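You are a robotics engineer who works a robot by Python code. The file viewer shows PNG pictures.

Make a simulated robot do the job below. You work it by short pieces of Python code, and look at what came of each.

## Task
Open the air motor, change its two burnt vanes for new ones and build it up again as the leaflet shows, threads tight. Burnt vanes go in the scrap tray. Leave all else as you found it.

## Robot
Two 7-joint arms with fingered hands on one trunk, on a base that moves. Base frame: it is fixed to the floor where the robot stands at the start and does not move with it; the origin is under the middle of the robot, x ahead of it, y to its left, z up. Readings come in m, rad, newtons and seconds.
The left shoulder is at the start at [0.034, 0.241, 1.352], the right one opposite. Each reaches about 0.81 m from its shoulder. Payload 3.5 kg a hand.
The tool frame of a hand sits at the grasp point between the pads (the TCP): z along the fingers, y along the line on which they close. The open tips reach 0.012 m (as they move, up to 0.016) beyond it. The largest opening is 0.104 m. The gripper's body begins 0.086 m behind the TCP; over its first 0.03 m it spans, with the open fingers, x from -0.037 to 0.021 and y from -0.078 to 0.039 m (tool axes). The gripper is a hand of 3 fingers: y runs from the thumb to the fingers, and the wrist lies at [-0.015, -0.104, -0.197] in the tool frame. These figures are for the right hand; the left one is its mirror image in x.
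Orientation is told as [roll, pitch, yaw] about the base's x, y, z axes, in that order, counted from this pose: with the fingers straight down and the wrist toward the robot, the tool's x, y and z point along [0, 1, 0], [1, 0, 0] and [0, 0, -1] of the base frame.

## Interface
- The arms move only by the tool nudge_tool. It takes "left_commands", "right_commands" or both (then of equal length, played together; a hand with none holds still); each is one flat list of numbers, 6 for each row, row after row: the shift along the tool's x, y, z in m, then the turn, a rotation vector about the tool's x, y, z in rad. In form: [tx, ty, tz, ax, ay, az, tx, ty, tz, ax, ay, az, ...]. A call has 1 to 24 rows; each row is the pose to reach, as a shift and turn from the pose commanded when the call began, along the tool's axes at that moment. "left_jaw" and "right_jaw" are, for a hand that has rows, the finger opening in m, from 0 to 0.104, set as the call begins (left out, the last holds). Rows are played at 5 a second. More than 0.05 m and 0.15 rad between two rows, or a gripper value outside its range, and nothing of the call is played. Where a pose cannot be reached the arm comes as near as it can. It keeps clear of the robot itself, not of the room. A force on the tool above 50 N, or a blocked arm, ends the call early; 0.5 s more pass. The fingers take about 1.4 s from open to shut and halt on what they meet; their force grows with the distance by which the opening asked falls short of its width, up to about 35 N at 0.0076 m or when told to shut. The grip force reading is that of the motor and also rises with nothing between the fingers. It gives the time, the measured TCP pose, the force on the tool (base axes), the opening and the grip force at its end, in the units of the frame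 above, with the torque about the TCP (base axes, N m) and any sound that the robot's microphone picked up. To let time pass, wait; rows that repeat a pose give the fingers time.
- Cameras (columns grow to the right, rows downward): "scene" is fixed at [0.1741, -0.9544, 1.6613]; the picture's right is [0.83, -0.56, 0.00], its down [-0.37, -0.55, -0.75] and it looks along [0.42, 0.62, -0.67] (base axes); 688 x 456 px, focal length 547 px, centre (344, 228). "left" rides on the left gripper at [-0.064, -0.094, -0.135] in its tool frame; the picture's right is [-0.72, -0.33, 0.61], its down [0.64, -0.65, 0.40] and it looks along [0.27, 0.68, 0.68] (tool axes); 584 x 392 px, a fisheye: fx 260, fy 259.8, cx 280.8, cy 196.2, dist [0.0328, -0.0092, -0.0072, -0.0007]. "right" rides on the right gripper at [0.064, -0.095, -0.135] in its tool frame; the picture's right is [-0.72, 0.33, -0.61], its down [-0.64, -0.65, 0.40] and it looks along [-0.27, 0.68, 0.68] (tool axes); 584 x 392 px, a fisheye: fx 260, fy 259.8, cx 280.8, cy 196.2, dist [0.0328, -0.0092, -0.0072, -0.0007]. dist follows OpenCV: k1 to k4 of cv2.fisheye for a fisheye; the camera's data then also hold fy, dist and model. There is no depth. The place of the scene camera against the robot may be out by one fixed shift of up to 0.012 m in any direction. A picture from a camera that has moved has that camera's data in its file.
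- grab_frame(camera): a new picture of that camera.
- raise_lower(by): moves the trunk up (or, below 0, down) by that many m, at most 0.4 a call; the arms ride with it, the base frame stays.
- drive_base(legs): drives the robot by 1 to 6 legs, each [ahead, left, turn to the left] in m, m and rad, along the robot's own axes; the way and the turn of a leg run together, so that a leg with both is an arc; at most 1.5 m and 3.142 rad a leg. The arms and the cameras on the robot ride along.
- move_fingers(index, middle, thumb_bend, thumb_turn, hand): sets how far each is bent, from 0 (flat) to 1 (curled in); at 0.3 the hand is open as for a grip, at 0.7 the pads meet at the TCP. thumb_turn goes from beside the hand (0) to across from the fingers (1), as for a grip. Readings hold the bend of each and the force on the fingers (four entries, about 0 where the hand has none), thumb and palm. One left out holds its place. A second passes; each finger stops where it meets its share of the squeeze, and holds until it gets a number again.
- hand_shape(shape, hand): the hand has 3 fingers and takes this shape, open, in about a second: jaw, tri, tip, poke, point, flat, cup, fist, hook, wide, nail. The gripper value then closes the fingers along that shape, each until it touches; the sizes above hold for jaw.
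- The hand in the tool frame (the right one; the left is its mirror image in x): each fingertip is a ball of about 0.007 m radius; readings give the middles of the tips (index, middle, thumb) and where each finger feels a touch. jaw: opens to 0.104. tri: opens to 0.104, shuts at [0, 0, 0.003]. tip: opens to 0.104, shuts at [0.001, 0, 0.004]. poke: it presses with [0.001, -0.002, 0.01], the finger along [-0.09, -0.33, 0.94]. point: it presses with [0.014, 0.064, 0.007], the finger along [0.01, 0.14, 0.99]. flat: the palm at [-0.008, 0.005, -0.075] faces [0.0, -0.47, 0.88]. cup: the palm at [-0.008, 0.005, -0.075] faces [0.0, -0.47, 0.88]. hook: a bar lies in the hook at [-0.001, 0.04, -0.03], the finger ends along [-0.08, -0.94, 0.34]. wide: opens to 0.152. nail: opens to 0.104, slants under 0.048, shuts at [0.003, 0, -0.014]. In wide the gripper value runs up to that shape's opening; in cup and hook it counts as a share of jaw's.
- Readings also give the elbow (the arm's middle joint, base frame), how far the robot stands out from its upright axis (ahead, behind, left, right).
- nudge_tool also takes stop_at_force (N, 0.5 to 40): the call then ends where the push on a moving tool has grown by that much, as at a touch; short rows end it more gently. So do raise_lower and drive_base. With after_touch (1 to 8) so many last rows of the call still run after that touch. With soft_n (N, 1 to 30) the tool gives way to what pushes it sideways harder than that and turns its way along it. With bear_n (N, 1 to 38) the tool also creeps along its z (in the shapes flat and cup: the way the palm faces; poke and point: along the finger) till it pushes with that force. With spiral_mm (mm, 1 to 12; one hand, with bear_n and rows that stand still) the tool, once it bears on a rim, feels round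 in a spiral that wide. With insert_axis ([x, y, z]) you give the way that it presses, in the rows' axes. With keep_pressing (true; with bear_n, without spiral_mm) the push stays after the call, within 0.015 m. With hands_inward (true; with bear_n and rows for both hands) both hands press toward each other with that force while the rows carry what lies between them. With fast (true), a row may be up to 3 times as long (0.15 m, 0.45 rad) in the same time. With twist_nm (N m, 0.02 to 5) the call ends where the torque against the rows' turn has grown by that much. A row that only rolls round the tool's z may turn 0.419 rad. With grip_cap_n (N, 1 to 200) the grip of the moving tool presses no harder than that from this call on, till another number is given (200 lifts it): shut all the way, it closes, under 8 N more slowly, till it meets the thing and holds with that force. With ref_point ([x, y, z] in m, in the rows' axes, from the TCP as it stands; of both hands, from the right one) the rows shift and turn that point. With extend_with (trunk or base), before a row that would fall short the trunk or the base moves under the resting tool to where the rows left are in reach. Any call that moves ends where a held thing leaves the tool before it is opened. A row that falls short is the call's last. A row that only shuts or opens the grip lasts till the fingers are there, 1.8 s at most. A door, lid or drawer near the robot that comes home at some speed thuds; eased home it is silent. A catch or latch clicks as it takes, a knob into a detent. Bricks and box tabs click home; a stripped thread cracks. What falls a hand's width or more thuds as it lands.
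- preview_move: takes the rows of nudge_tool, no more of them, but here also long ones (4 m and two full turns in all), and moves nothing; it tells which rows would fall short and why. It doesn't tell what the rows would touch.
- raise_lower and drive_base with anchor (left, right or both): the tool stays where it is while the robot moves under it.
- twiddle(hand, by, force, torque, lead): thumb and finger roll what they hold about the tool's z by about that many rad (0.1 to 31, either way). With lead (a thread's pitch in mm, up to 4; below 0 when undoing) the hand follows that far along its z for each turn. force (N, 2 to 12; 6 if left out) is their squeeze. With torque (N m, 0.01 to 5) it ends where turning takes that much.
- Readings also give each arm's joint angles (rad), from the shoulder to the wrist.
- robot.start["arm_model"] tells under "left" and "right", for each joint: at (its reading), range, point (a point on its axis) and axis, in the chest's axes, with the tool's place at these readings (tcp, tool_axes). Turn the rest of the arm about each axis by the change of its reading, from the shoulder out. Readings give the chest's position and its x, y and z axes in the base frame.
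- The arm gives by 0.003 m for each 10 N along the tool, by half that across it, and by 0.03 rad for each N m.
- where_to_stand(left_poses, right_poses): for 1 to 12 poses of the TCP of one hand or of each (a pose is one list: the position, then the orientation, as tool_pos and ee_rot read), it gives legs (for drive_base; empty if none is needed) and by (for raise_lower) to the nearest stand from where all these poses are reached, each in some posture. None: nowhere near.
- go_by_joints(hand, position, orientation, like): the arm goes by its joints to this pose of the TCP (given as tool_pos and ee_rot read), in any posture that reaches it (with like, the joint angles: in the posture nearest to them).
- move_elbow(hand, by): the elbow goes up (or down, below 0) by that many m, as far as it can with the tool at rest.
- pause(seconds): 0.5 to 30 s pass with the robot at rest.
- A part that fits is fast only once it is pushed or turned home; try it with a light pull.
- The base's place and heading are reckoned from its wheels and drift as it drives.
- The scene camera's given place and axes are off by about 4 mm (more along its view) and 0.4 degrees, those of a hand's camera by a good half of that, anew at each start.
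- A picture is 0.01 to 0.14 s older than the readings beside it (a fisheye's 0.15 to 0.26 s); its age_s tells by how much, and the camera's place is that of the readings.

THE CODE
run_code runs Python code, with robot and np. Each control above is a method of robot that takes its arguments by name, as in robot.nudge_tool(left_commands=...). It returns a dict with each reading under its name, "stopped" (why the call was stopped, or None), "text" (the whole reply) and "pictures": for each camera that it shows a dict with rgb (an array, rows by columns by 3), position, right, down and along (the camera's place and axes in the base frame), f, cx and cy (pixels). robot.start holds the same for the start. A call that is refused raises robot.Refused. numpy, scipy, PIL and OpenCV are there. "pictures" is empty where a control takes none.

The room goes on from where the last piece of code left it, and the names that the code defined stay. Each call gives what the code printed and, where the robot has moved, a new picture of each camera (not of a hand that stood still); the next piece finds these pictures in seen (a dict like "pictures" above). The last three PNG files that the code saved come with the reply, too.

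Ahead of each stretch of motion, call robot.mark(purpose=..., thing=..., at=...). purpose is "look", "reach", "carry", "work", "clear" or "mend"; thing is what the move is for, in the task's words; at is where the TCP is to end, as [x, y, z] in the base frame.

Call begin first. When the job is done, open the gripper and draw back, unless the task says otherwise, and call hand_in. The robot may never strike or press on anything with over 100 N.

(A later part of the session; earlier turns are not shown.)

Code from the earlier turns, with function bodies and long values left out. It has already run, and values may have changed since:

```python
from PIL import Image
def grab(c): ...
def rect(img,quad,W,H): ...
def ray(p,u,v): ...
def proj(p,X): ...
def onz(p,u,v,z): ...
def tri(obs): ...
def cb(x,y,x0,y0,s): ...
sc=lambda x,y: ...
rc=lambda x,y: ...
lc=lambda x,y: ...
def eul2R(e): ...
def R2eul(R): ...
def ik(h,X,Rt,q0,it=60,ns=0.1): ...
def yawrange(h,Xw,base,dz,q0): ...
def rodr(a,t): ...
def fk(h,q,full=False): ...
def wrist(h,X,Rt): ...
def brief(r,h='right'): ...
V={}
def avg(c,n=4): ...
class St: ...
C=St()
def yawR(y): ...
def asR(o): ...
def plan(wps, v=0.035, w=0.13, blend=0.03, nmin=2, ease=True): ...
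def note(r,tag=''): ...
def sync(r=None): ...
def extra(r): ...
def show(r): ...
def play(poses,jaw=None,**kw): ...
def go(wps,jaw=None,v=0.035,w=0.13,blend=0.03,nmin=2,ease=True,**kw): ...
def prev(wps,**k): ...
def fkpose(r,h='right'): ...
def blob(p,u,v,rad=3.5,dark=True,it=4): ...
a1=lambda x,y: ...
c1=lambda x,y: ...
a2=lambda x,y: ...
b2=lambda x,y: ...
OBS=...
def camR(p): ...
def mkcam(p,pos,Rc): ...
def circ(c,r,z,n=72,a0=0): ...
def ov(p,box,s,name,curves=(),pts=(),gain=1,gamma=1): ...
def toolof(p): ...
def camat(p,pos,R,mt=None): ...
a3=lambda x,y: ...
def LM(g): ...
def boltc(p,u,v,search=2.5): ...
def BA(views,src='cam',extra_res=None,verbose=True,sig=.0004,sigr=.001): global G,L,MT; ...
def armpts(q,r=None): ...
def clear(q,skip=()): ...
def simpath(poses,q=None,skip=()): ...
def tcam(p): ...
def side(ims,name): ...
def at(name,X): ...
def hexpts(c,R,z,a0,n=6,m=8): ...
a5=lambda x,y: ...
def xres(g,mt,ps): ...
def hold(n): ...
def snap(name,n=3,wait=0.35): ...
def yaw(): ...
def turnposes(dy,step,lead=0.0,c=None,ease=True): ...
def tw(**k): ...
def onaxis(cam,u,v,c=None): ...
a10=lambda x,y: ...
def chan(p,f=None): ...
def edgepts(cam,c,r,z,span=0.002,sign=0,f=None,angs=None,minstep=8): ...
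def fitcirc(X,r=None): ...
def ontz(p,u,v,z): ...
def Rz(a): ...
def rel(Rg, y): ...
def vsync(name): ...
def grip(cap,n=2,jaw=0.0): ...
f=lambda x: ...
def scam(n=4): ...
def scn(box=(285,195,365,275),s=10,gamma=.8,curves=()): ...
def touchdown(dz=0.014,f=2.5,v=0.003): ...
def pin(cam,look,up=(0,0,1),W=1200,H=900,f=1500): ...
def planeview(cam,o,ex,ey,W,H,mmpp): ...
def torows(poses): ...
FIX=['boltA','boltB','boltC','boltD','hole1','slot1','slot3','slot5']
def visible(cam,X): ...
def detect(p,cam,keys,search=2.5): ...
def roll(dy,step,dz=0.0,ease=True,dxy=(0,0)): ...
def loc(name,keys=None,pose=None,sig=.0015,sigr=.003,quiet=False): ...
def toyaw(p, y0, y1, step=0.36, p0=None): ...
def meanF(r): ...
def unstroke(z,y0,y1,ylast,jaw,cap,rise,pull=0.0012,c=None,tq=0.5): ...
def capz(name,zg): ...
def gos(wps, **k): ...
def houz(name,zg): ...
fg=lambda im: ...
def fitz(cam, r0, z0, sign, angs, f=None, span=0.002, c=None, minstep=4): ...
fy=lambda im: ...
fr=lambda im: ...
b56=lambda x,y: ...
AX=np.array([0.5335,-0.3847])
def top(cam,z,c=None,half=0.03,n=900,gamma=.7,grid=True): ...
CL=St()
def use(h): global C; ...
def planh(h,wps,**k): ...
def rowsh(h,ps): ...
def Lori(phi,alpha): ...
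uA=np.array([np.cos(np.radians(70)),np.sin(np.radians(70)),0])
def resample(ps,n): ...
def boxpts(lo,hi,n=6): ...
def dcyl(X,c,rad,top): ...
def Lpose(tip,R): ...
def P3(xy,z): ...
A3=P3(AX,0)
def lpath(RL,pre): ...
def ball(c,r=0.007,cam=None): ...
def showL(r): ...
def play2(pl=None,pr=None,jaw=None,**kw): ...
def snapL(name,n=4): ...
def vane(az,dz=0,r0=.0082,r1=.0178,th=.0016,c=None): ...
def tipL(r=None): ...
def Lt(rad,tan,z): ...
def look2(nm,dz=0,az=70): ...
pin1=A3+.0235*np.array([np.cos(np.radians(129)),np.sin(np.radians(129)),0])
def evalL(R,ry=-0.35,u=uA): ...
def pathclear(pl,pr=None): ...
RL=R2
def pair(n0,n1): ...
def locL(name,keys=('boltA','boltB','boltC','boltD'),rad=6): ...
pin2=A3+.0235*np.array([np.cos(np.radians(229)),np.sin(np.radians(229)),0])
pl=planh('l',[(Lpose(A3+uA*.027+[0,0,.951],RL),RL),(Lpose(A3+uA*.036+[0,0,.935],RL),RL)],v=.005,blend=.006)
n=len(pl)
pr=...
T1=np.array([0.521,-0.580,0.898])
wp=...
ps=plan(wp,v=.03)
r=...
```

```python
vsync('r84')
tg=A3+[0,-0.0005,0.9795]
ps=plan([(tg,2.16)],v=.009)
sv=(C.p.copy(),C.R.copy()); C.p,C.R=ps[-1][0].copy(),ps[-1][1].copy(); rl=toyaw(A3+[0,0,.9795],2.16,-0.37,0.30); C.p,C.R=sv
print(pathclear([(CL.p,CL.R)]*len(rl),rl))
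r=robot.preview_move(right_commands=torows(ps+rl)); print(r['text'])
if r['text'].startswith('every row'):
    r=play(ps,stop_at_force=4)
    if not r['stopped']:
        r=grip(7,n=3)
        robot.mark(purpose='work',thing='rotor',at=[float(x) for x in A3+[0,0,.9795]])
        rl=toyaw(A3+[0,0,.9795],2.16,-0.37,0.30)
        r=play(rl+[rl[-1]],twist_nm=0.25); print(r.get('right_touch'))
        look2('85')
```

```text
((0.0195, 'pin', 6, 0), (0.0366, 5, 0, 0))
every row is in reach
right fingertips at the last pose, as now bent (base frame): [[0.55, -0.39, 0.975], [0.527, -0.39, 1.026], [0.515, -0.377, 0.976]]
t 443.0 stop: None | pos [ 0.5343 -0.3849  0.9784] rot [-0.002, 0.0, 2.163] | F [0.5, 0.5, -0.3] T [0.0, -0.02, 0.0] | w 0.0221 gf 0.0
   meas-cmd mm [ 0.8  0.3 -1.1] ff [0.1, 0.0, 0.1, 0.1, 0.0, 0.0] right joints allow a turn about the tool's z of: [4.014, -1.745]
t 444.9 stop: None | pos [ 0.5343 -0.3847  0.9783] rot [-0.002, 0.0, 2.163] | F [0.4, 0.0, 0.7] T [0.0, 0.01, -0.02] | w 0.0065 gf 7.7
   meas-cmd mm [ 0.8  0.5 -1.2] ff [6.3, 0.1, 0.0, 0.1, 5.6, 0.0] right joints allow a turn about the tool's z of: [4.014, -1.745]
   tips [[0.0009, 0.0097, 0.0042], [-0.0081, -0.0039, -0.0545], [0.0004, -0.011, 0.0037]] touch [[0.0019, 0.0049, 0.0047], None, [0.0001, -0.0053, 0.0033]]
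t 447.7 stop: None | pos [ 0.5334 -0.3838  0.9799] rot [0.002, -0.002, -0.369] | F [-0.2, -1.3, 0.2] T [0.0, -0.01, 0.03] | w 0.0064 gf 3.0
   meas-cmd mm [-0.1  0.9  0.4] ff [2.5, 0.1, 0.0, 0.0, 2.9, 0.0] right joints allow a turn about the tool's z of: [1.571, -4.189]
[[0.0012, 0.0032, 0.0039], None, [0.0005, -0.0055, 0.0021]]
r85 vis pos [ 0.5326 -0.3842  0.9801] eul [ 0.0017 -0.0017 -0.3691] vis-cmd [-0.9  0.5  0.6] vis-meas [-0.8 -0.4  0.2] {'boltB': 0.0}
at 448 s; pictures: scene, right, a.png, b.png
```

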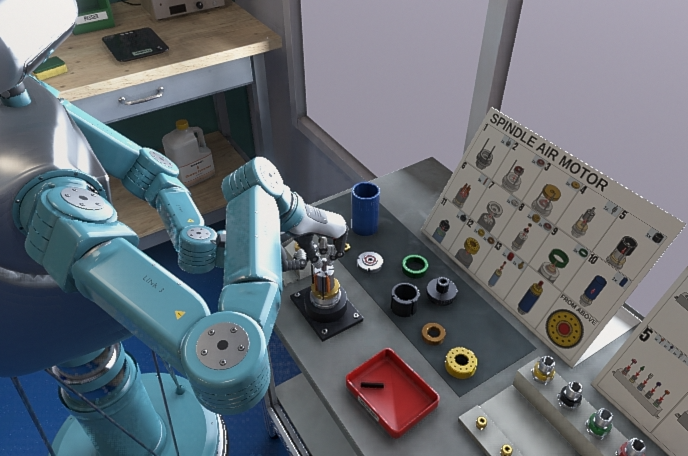

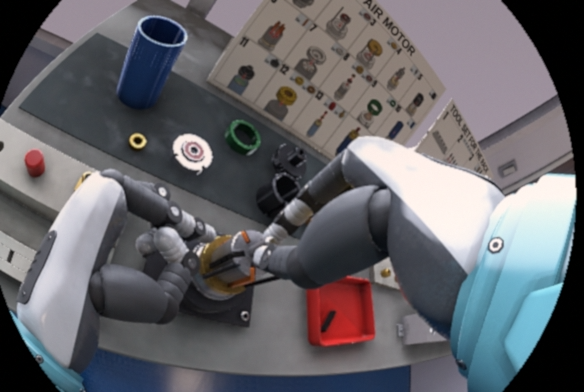

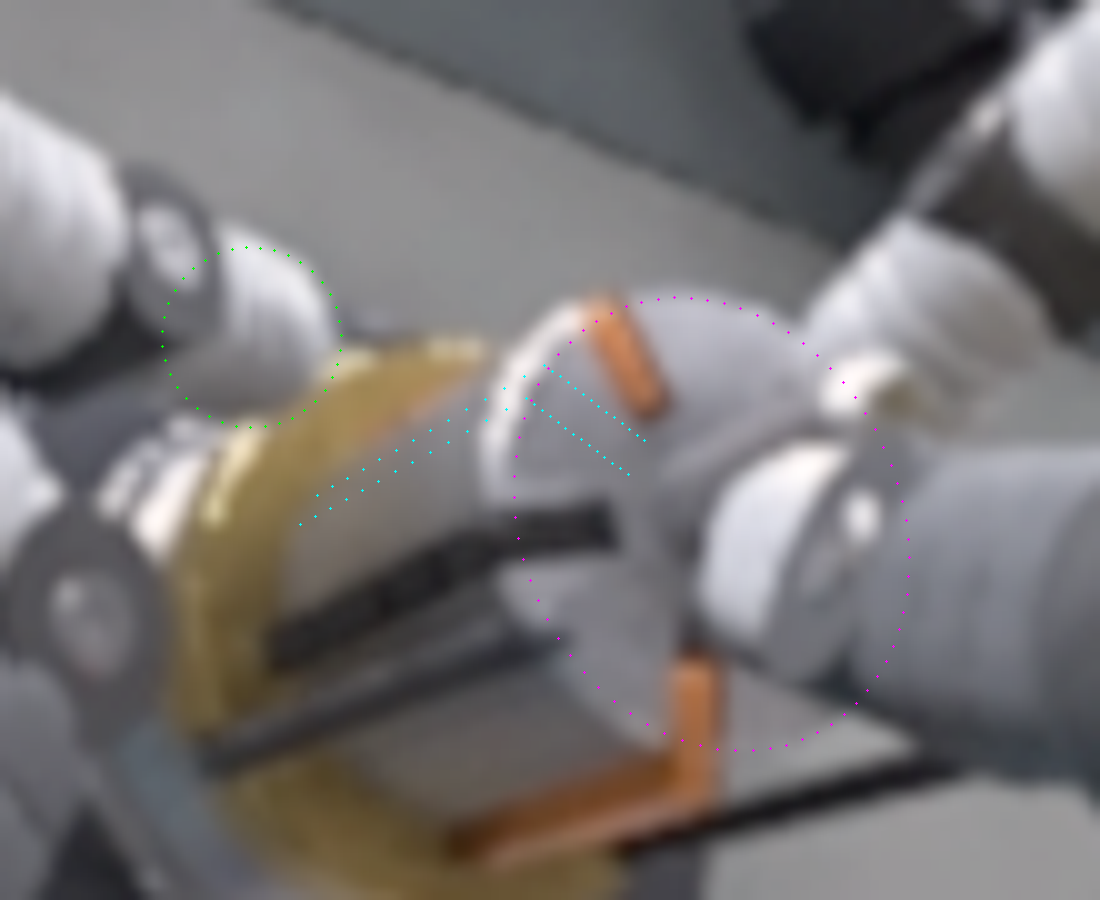

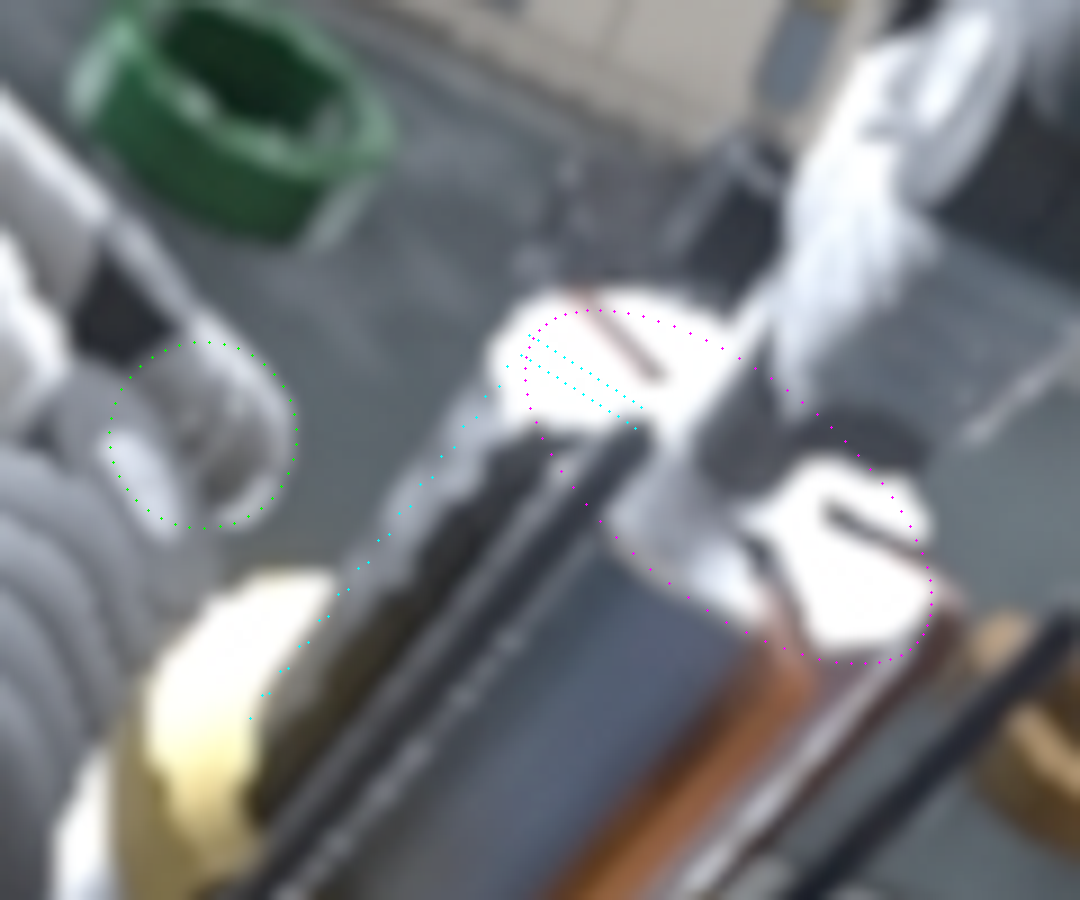

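```python
cam=V['r85']['cam']; cL=locL('l85')
top(cam,.957).save('a.png')
W=Image.new('RGB',(1400,800))
for i,c in enumerate((cam,cL)): W.paste(Image.fromarray(np.clip(255*(pin(c,A3+[0,0,.945],W=700,H=800,f=1450)/255.)**.6,0,255).astype(np.uint8)),(700*i,0))
W.save('b.png')
s=scam(8); ov(s,(295,245,355,315),14,'c.png',gamma=.7)
```

```text
{'boltA': [-0.5, -0.7], 'boltB': [0.2, -0.1]}
[ 0.0002 -0.0007 -0.0011 -0.0006  0.0004  0.0017] [ 0.1  0.2 -0.1 -0.2  0.1 -0.3 -0.5 -0.1  0.1  0.3]
at 448 s; pictures: a.png, b.png, c.png
```

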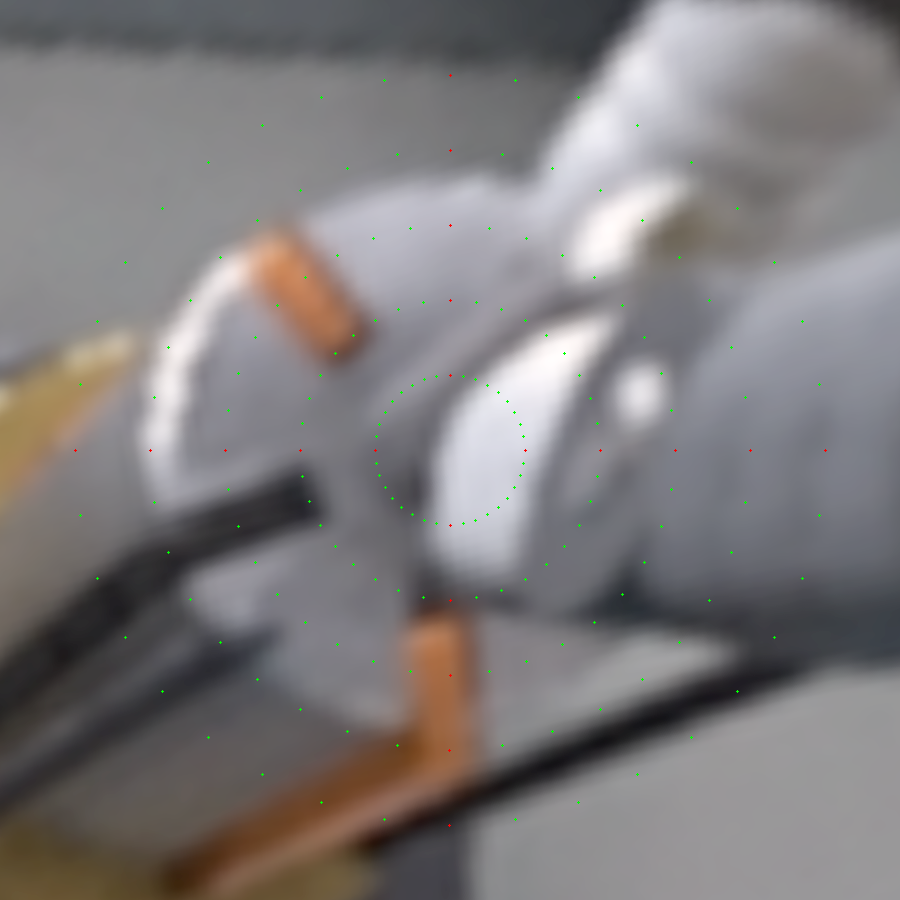

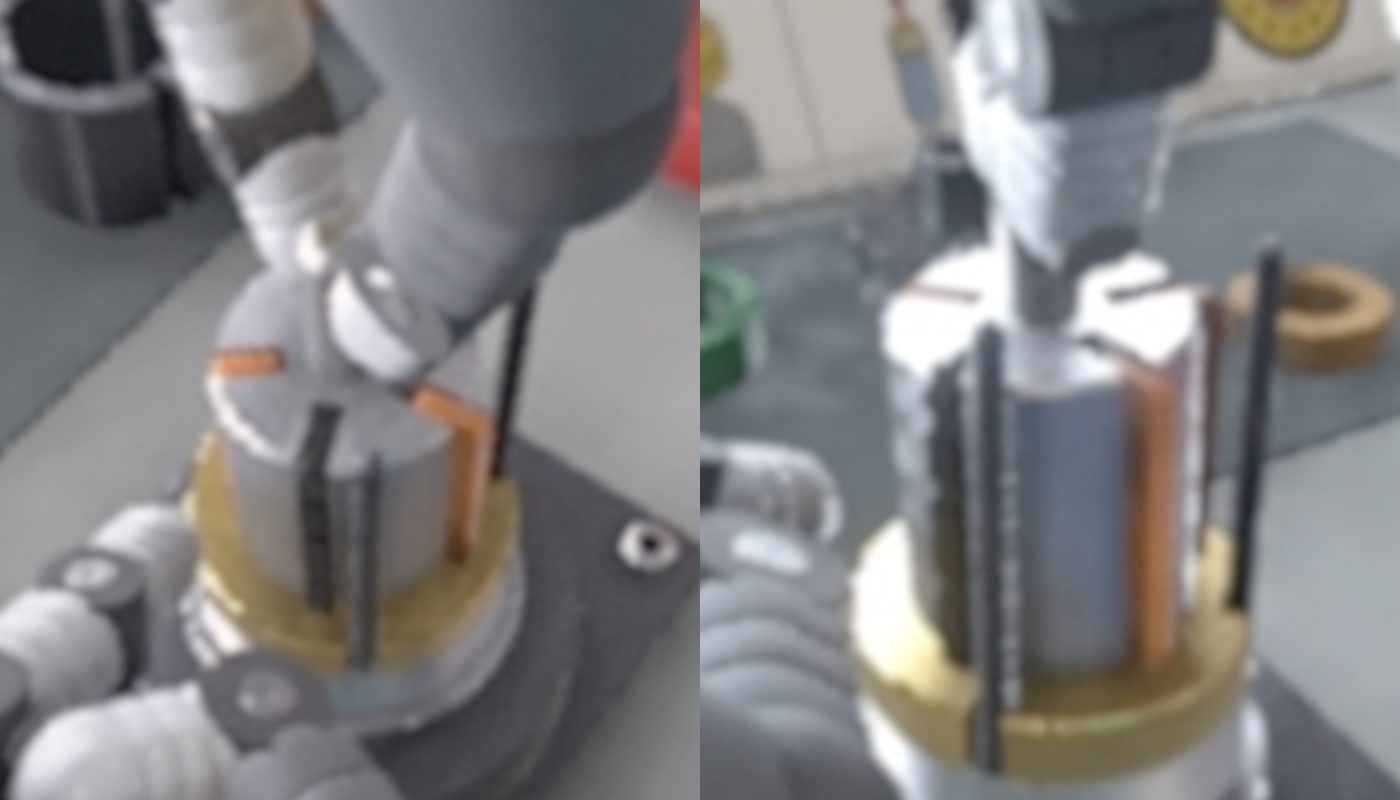

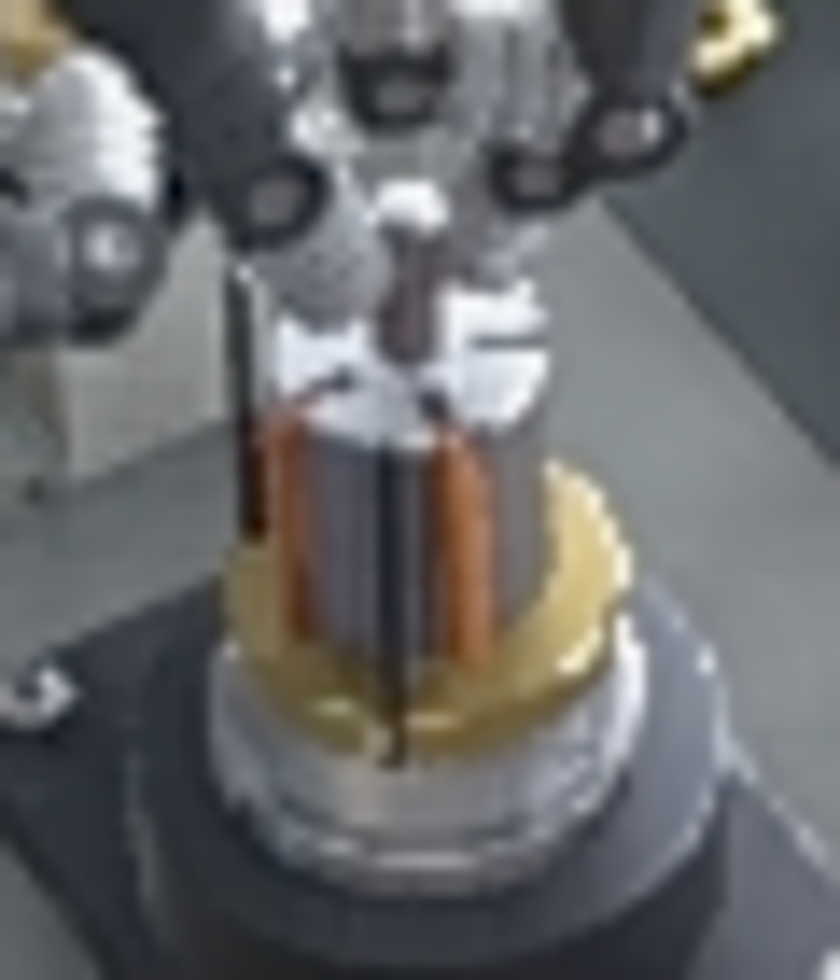

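```python
tg=C.p+[-0.0003,-0.0018,-0.0005]
rl=hold(3)+roll(-0.72,0.12,dz=-0.0005,dxy=(-0.0003,-0.0018)); rl+=[rl[-1]]*2
print(pathclear([(CL.p,CL.R)]*len(rl),rl))
r=robot.preview_move(right_commands=torows(rl)); print(r['text'])
if r['text'].startswith('every row'):
    r=play(rl,jaw=0.0,grip_cap_n=12,twist_nm=0.15); print(r.get('right_touch'),r['right_fingertips'])
    snap('r86',wait=0); loc('r86'); snapL('l86')
    cam=V['r86']['cam']; cL=locL('l86')
    top(cam,.957).save('a.png')
    W=Image.new('RGB',(1400,800))
    for i,c in enumerate((cam,cL)): W.paste(Image.fromarray(np.clip(255*(pin(c,A3+[0,0,.945],W=700,H=800,f=1450)/255.)**.6,0,255).astype(np.uint8)),(700*i,0))
    W.save('b.png')
    s=scam(8); ov(s,(295,245,355,315),14,'c.png',gamma=.7)
```

```text
((0.0195, 'pin', 6, 0), (0.035, 6, 6, 6))
every row is in reach
right fingertips at the last pose, as now bent (base frame): [[0.537, -0.393, 0.975], [0.525, -0.388, 1.037], [0.528, -0.377, 0.977]]
t 450.1 stop: None | pos [ 0.5327 -0.3864  0.9789] rot [0.001, 0.002, -1.084] | F [-0.4, -0.6, 0.2] T [-0.01, 0.01, 0.01] | w 0.005 gf 6.2
   meas-cmd mm [-0.5  0.1 -0.1] ff [4.4, 0.1, 0.0, 0.0, 5.2, 0.0] right joints allow a turn about the tool's z of: [0.873, -4.887]
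[[0.0008, 0.004, 0.0032], None, [0.0018, -0.006, 0.002]] [[0.001, 0.008, 0.0039], [-0.0081, -0.0015, -0.0576], [0.0003, -0.0105, 0.0022]]
r86 vis pos [ 0.5338 -0.3864  0.9761] eul [ 0.0006  0.0015 -1.0813] vis-cmd [ 0.6  0.1 -2.9] vis-meas [ 1.1  0.  -2.8] {'boltA': 0.2, 'boltD': 0.2}
{'boltA': [0.5, -0.4], 'boltB': [0.9, 0.1]}
[ 0.0002 -0.0001 -0.001  -0.0004  0.0004  0.0027] [ 0.   0.2 -0.1 -0.2  0.1 -0.  -0.5 -0.1  0.1  0.5]
at 450 s; pictures: scene, right, a.png, b.png, c.png
```

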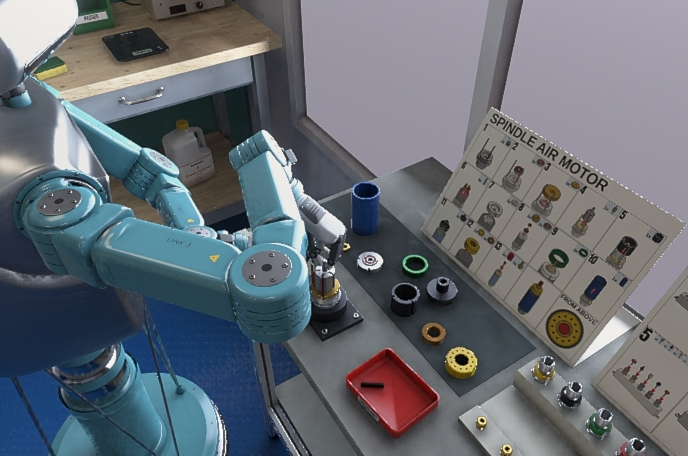

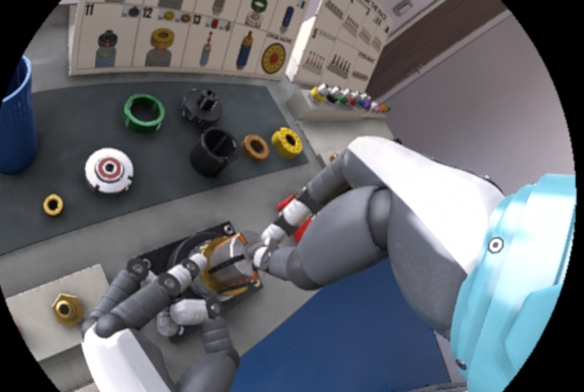

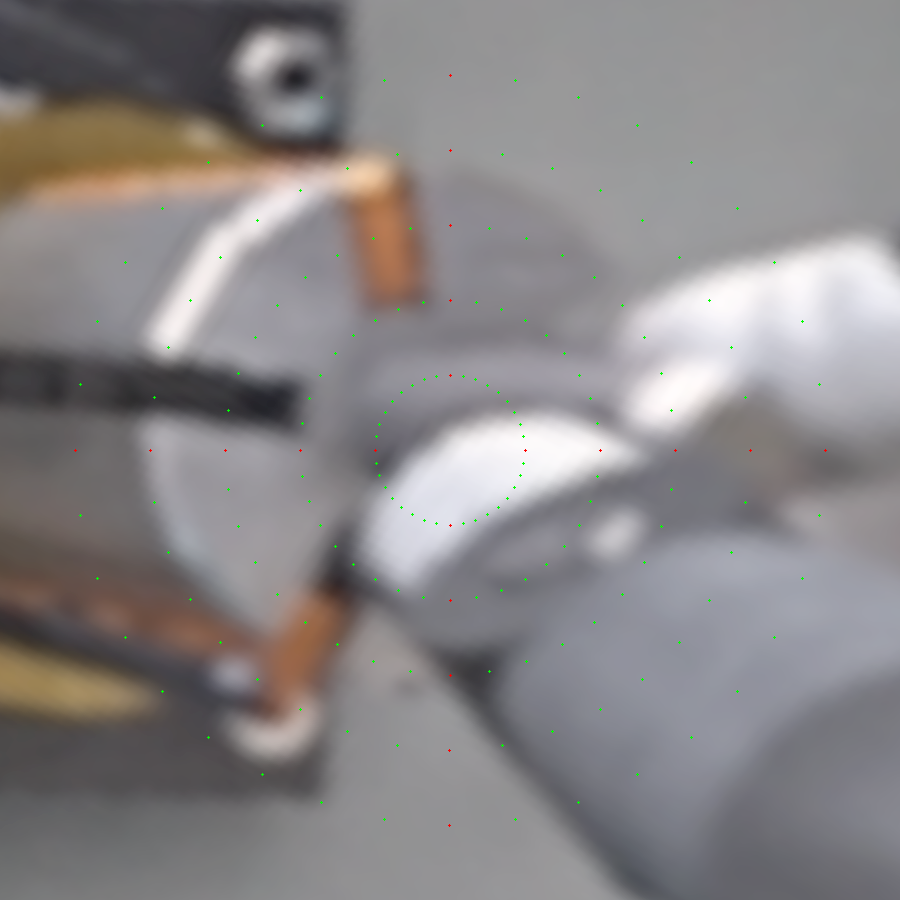

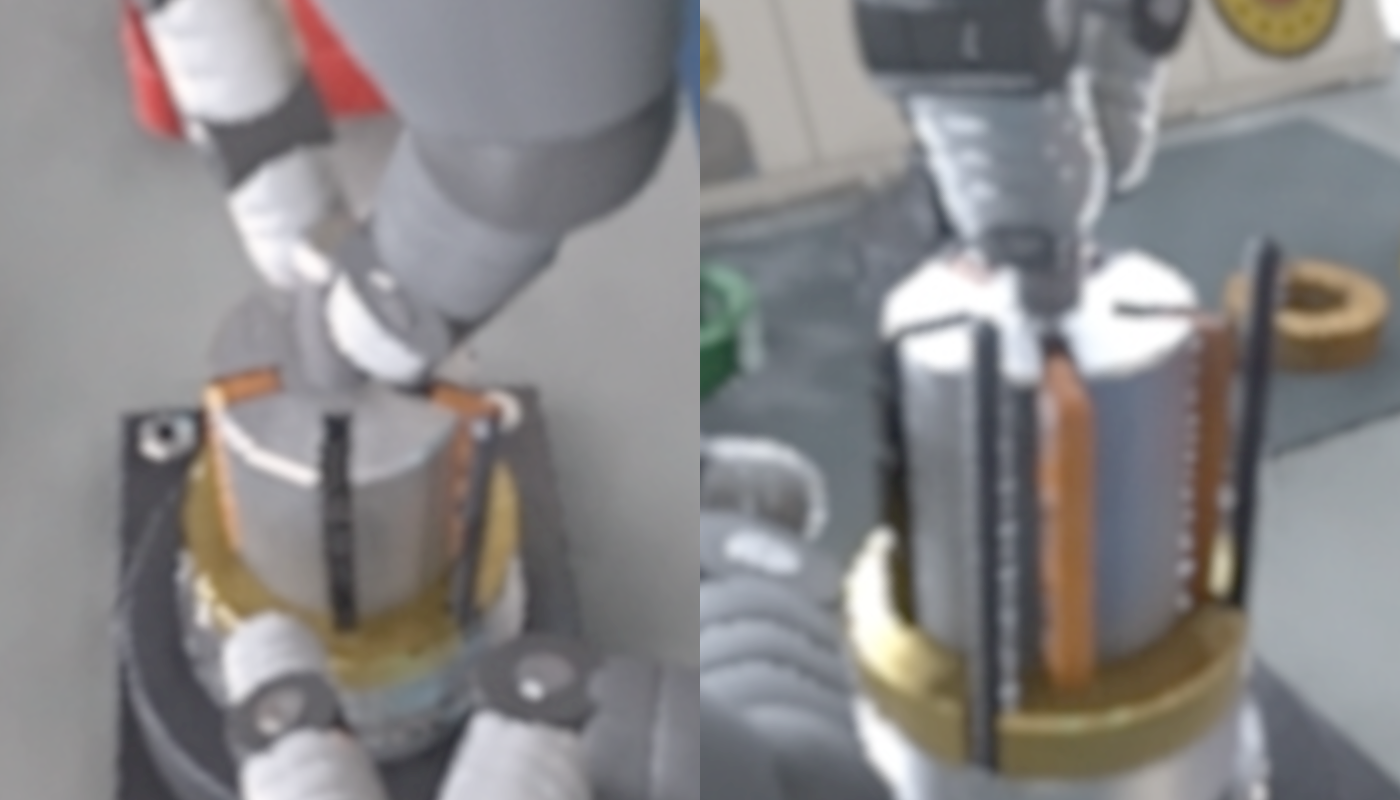

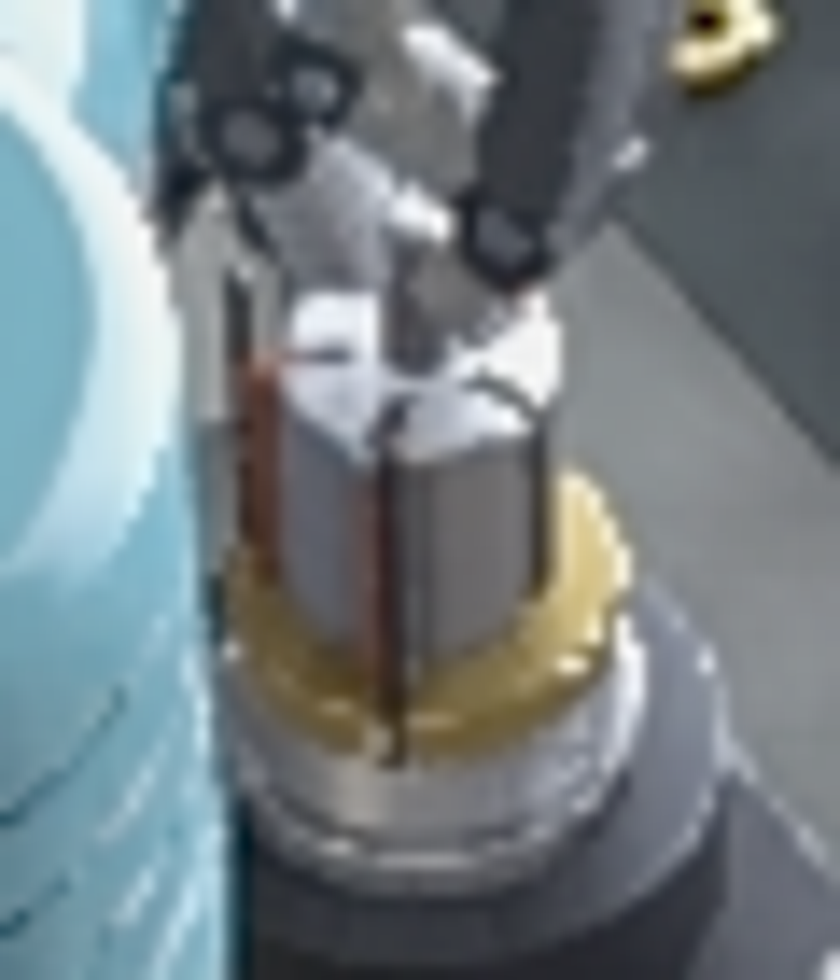

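```python
rl=roll(-0.23,0.12)+[]; rl+=[rl[-1]]
r=play(rl,twist_nm=0.15)
robot.mark(purpose='reach',thing='second burnt vane',at=[float(x) for x in A3+uA*.010+[0,0,.999]])
sync()
ps=hold(2)+plan([(C.p+[0,0,.017],None),(A3+uA*.010+[0,0,1.0],-0.35)],v=.012,w=.14,blend=.008); ps+=[ps[-1]]
TIPL=np.array(C.last['left_fingertips'][0]); print(TIPL,len(ps))
r=play2(None,ps,jaw=0.016)
look2('87'); print(tipL())
cam=V['r87']['cam']; top(cam,.957).save('c.png')
```

```text
t 451.1 stop: None | pos [ 0.5325 -0.3868  0.9791] rot [-0.002, 0.005, -1.316] | F [-0.2, 0.7, 1.2] T [-0.04, 0.02, 0.01] | w 0.005 gf 5.6
   meas-cmd mm [-0.7 -0.3  0.1] ff [4.4, 0.0, 0.0, 0.1, 5.3, 0.0] right joints allow a turn about the tool's z of: [0.524, -5.236]
[-0.0031 -0.0004  0.0033] 13
t 454.7 stop: None | pos [ 0.5373 -0.3749  1.0001] rot [-0.003, -0.005, -0.349] | F [-0.9, 0.5, -0.1] T [0.02, 0.02, 0.02] | w 0.0187 gf 0.1
   meas-cmd mm [0.4 0.4 0.1] ff [0.0, 0.0, 0.0, 0.1, 0.1, 0.0] right joints allow a turn about the tool's z of: [1.571, -4.189]
r87 vis pos [ 0.536  -0.3741  0.9995] eul [-0.0027 -0.0042 -0.3494] vis-cmd [-0.9  1.2 -0.5] vis-meas [-1.3  0.8 -0.6] {'boltB': 0.0}
(array([ 0.5467, -0.3528,  0.9357]), array([34.5043, -1.4603,  0.9357]))
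at 455 s; pictures: scene, right, a.png, b.png, c.png
```

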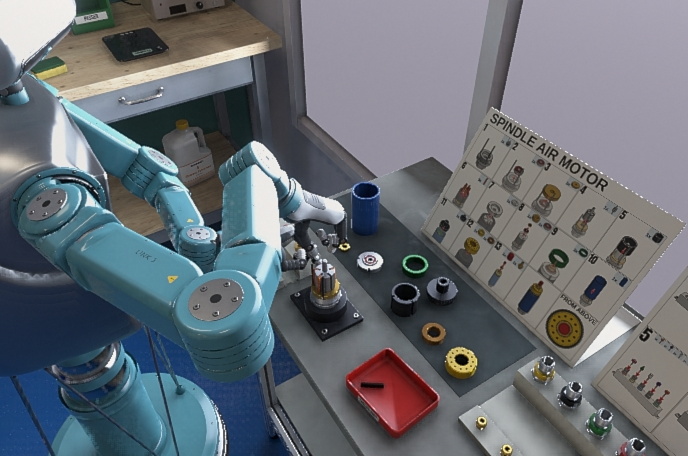

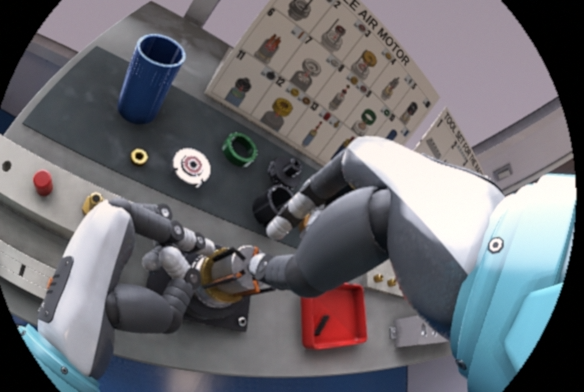

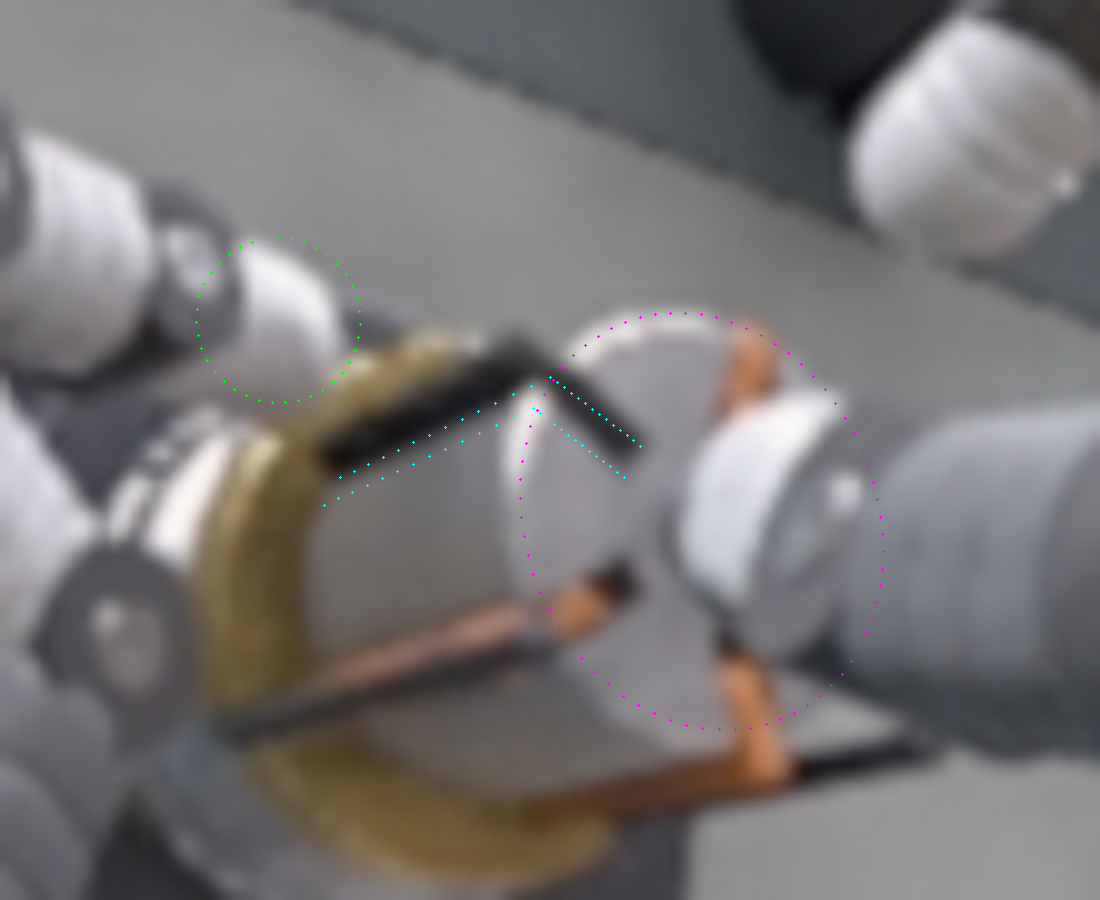

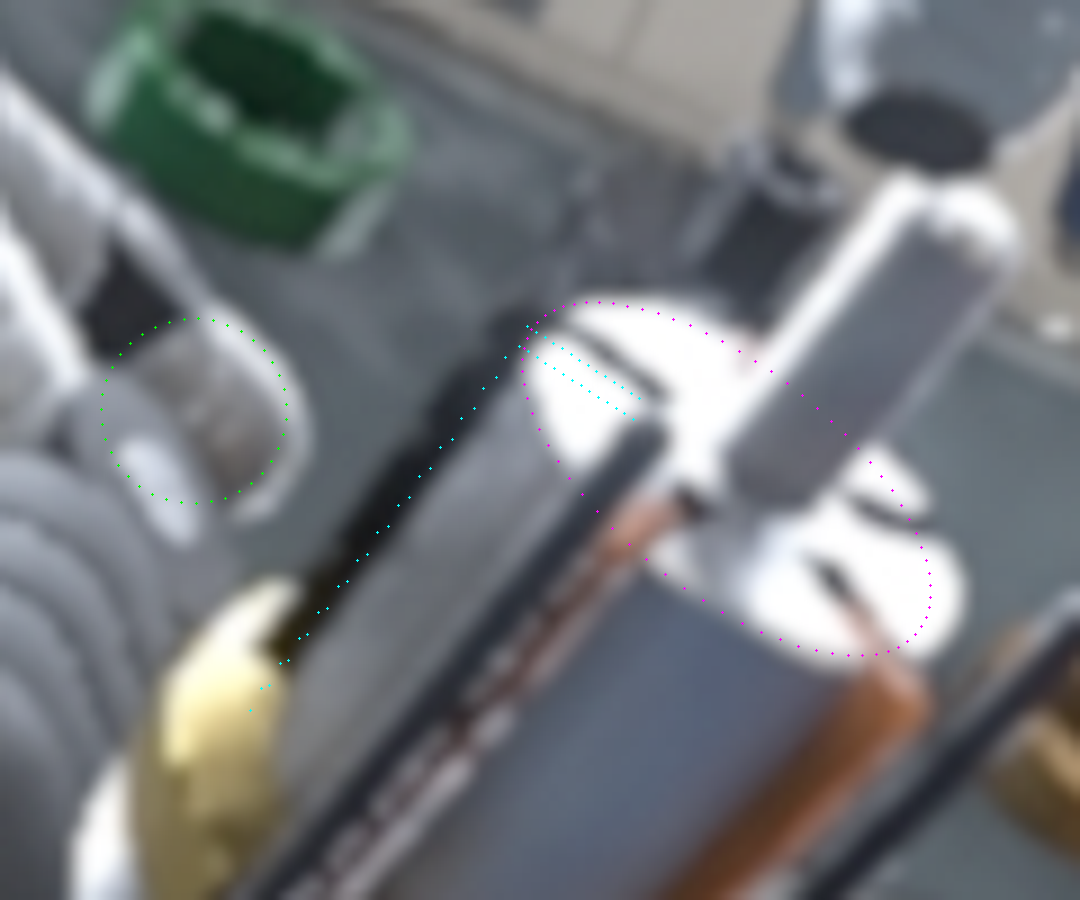

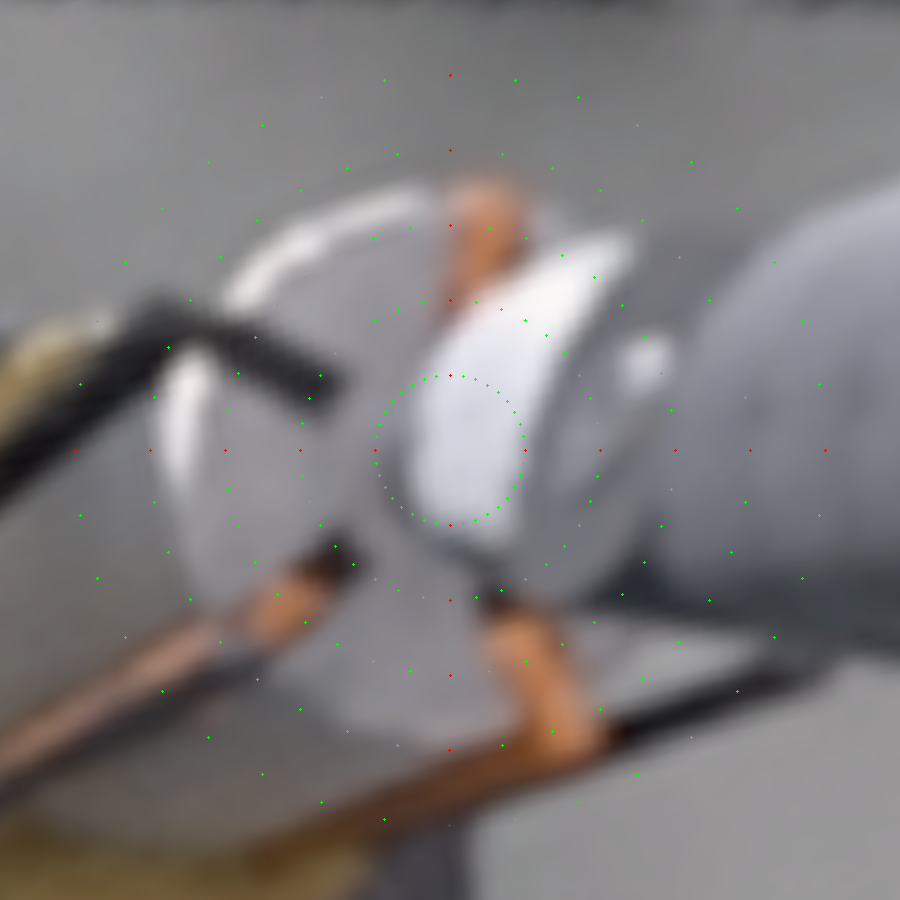

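```python
p=V['r87']; 
print(OBS['r87'], detect(p,p['cam'],FIX,4))
pos=np.array(p['r']['right_tool_pos'])+[-0.0005,0,0.0001]; R=eul2R(p['r']['right_ee_rot'])
cam=camat(p,pos,R)
print(proj(cam,L['boltB']),proj(cam,L['hole1']))
cam=p['cam']
u=proj(cam,A3+uA*.012+[0,0,.95]).round().astype(int)
pins=[P3(pin1,z) for z in np.linspace(.917,.966,20)]+[P3(pin2,z) for z in np.linspace(.917,.966,20)]
ov(cam,(u[0]-55,u[1]-45,u[0]+55,u[1]+55),10,'a.png',curves=[ball(tipL()[0],cam=cam),vane(np.radians(63),0,.011,.0207),circ(AX,.0175,.957),pins,circ(AX,.025,.917)],gamma=.7)
cL=locL('l87')
ov(cL,(270,190,400,320),8,'b.png',curves=[ball(tipL()[0],cam=cL),vane(np.radians(63),0,.011,.0207),circ(AX,.0175,.957),pins,circ(AX,.025,.917)],gamma=.6)
```

```text
{'boltB': (np.float64(242.45824733080622), np.float64(321.0727615888766))} {'boltB': (np.float64(242.43523437348097), np.float64(321.0970612266325)), 'slot3': (np.float64(21.884379306025302), np.float64(269.66499645079125))}
[241.3821 321.7287] [  8.9472 161.5017]
{'boltA': [2.1, 1.1], 'boltB': [1.9, 0.8]}
[ 0.0004  0.0012 -0.0003  0.0009 -0.0002  0.0019] [-0.1  0.1 -0.  -0.1  0.2  0.6 -0.1  0.2 -0.   0.4]
at 455 s; pictures: a.png, b.png
```

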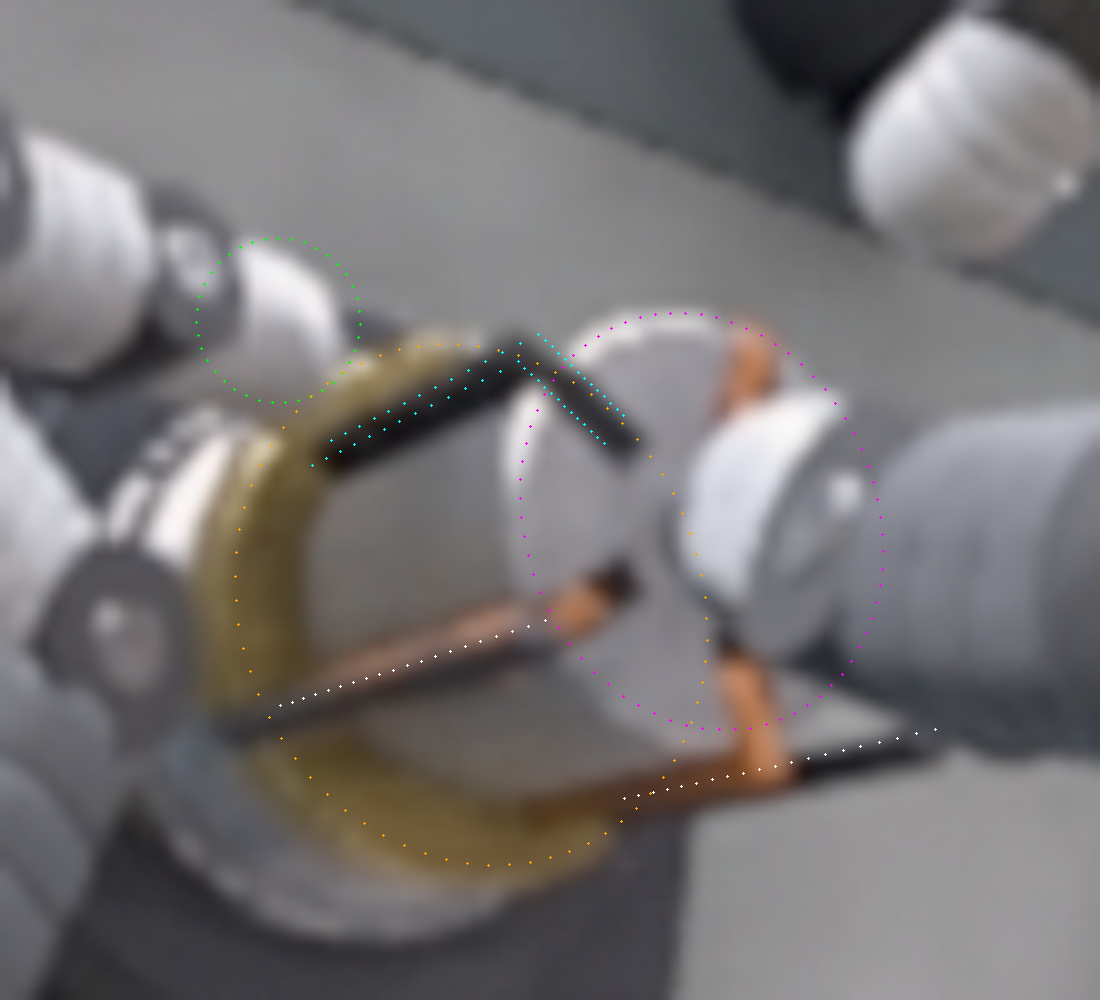

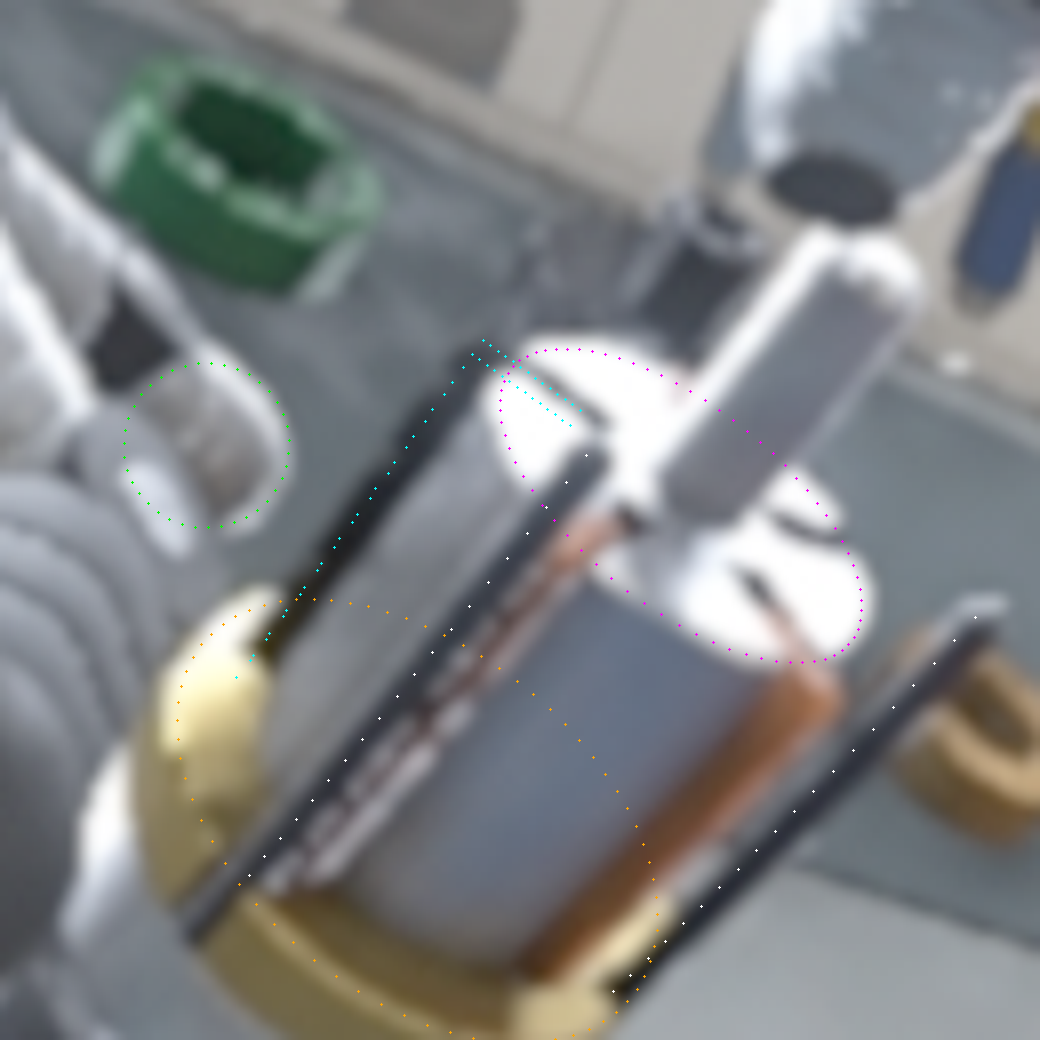

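```python
uA=np.array([np.cos(np.radians(63)),np.sin(np.radians(63)),0]); tv=np.cross([0,0,1],uA)
t,_=tipL(); d=A3+uA*.0285+tv*0.0003+[0,0,.9265]-t
pl=planh('l',[(CL.p+d,None)],v=.005)
robot.mark(purpose='reach',thing='second burnt vane',at=[float(x) for x in pl[-1][0]])
r=play2(pl); t,e=tipL(); print(e)
if abs(e[1])<1.6 and .9245<e[2]<.929:
    axL=[float(x) for x in CL.R.T@(-uA)]
    p0=CL.p+tv*(0.0002-e[1]/1000); Rk=CL.R.copy()
    pl=[(p0.copy(),Rk)]*6+[(p0+[0,0,z]-uA*z*0.06,Rk) for z in list(np.arange(.001,.0256,.002))+[.0265,.0265]]
    robot.mark(purpose='work',thing='second burnt vane',at=[float(x) for x in pl[-1][0]-uA*.007])
    r=play2(pl,bear_n=3,insert_axis=axL,keep_pressing=True); print(tipL())
look2('88',0.024,63); pair('87','88')
```

```text
t 456.0 stop: None | pos [ 0.5441 -0.3562  0.9238] rot [-1.216, -0.082, 0.462] | F [-0.2, -0.1, 0.9] T [-0.01, -0.01, 0.0] | w 0.0001 gf 0.0
   L meas-cmd mm [ 1.1 -1.4 -1.4] ff [0.0, 0.1, 0.1, 0.0, 0.0, 0.0] tip [-0.0031, -0.0004, 0.0033] meanF None touch None
[27.2868  0.4652  0.9255]
t 460.8 stop: None | pos [ 0.5392 -0.3644  0.9504] rot [-1.214, -0.08, 0.461] | F [-0.3, 1.9, -0.3] T [0.0, 0.01, 0.03] | w 0.0001 gf 0.0
   L meas-cmd mm [0. 0. 0.] ff [2.0, 0.0, 0.1, 0.0, 0.1, 0.0] tip [-0.0029, 0.0031, 0.0038] meanF None touch [[-0.0033, -0.0012, 0.0074], None, None]
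(array([ 0.5439, -0.3672,  0.952 ]), array([20.3412, -1.3107,  0.952 ]))
r88 vis pos [ 0.5373 -0.374   0.9999] eul [-0.0006 -0.0045 -0.3515] vis-cmd [ 0.4  1.3 -0.1] vis-meas [-0.1  0.6 -0.3] {'boltB': 0.0, 'hole1': 0.1, 'slot3': 0.1}
at 461 s; pictures: scene, left, a.png, b.png
```

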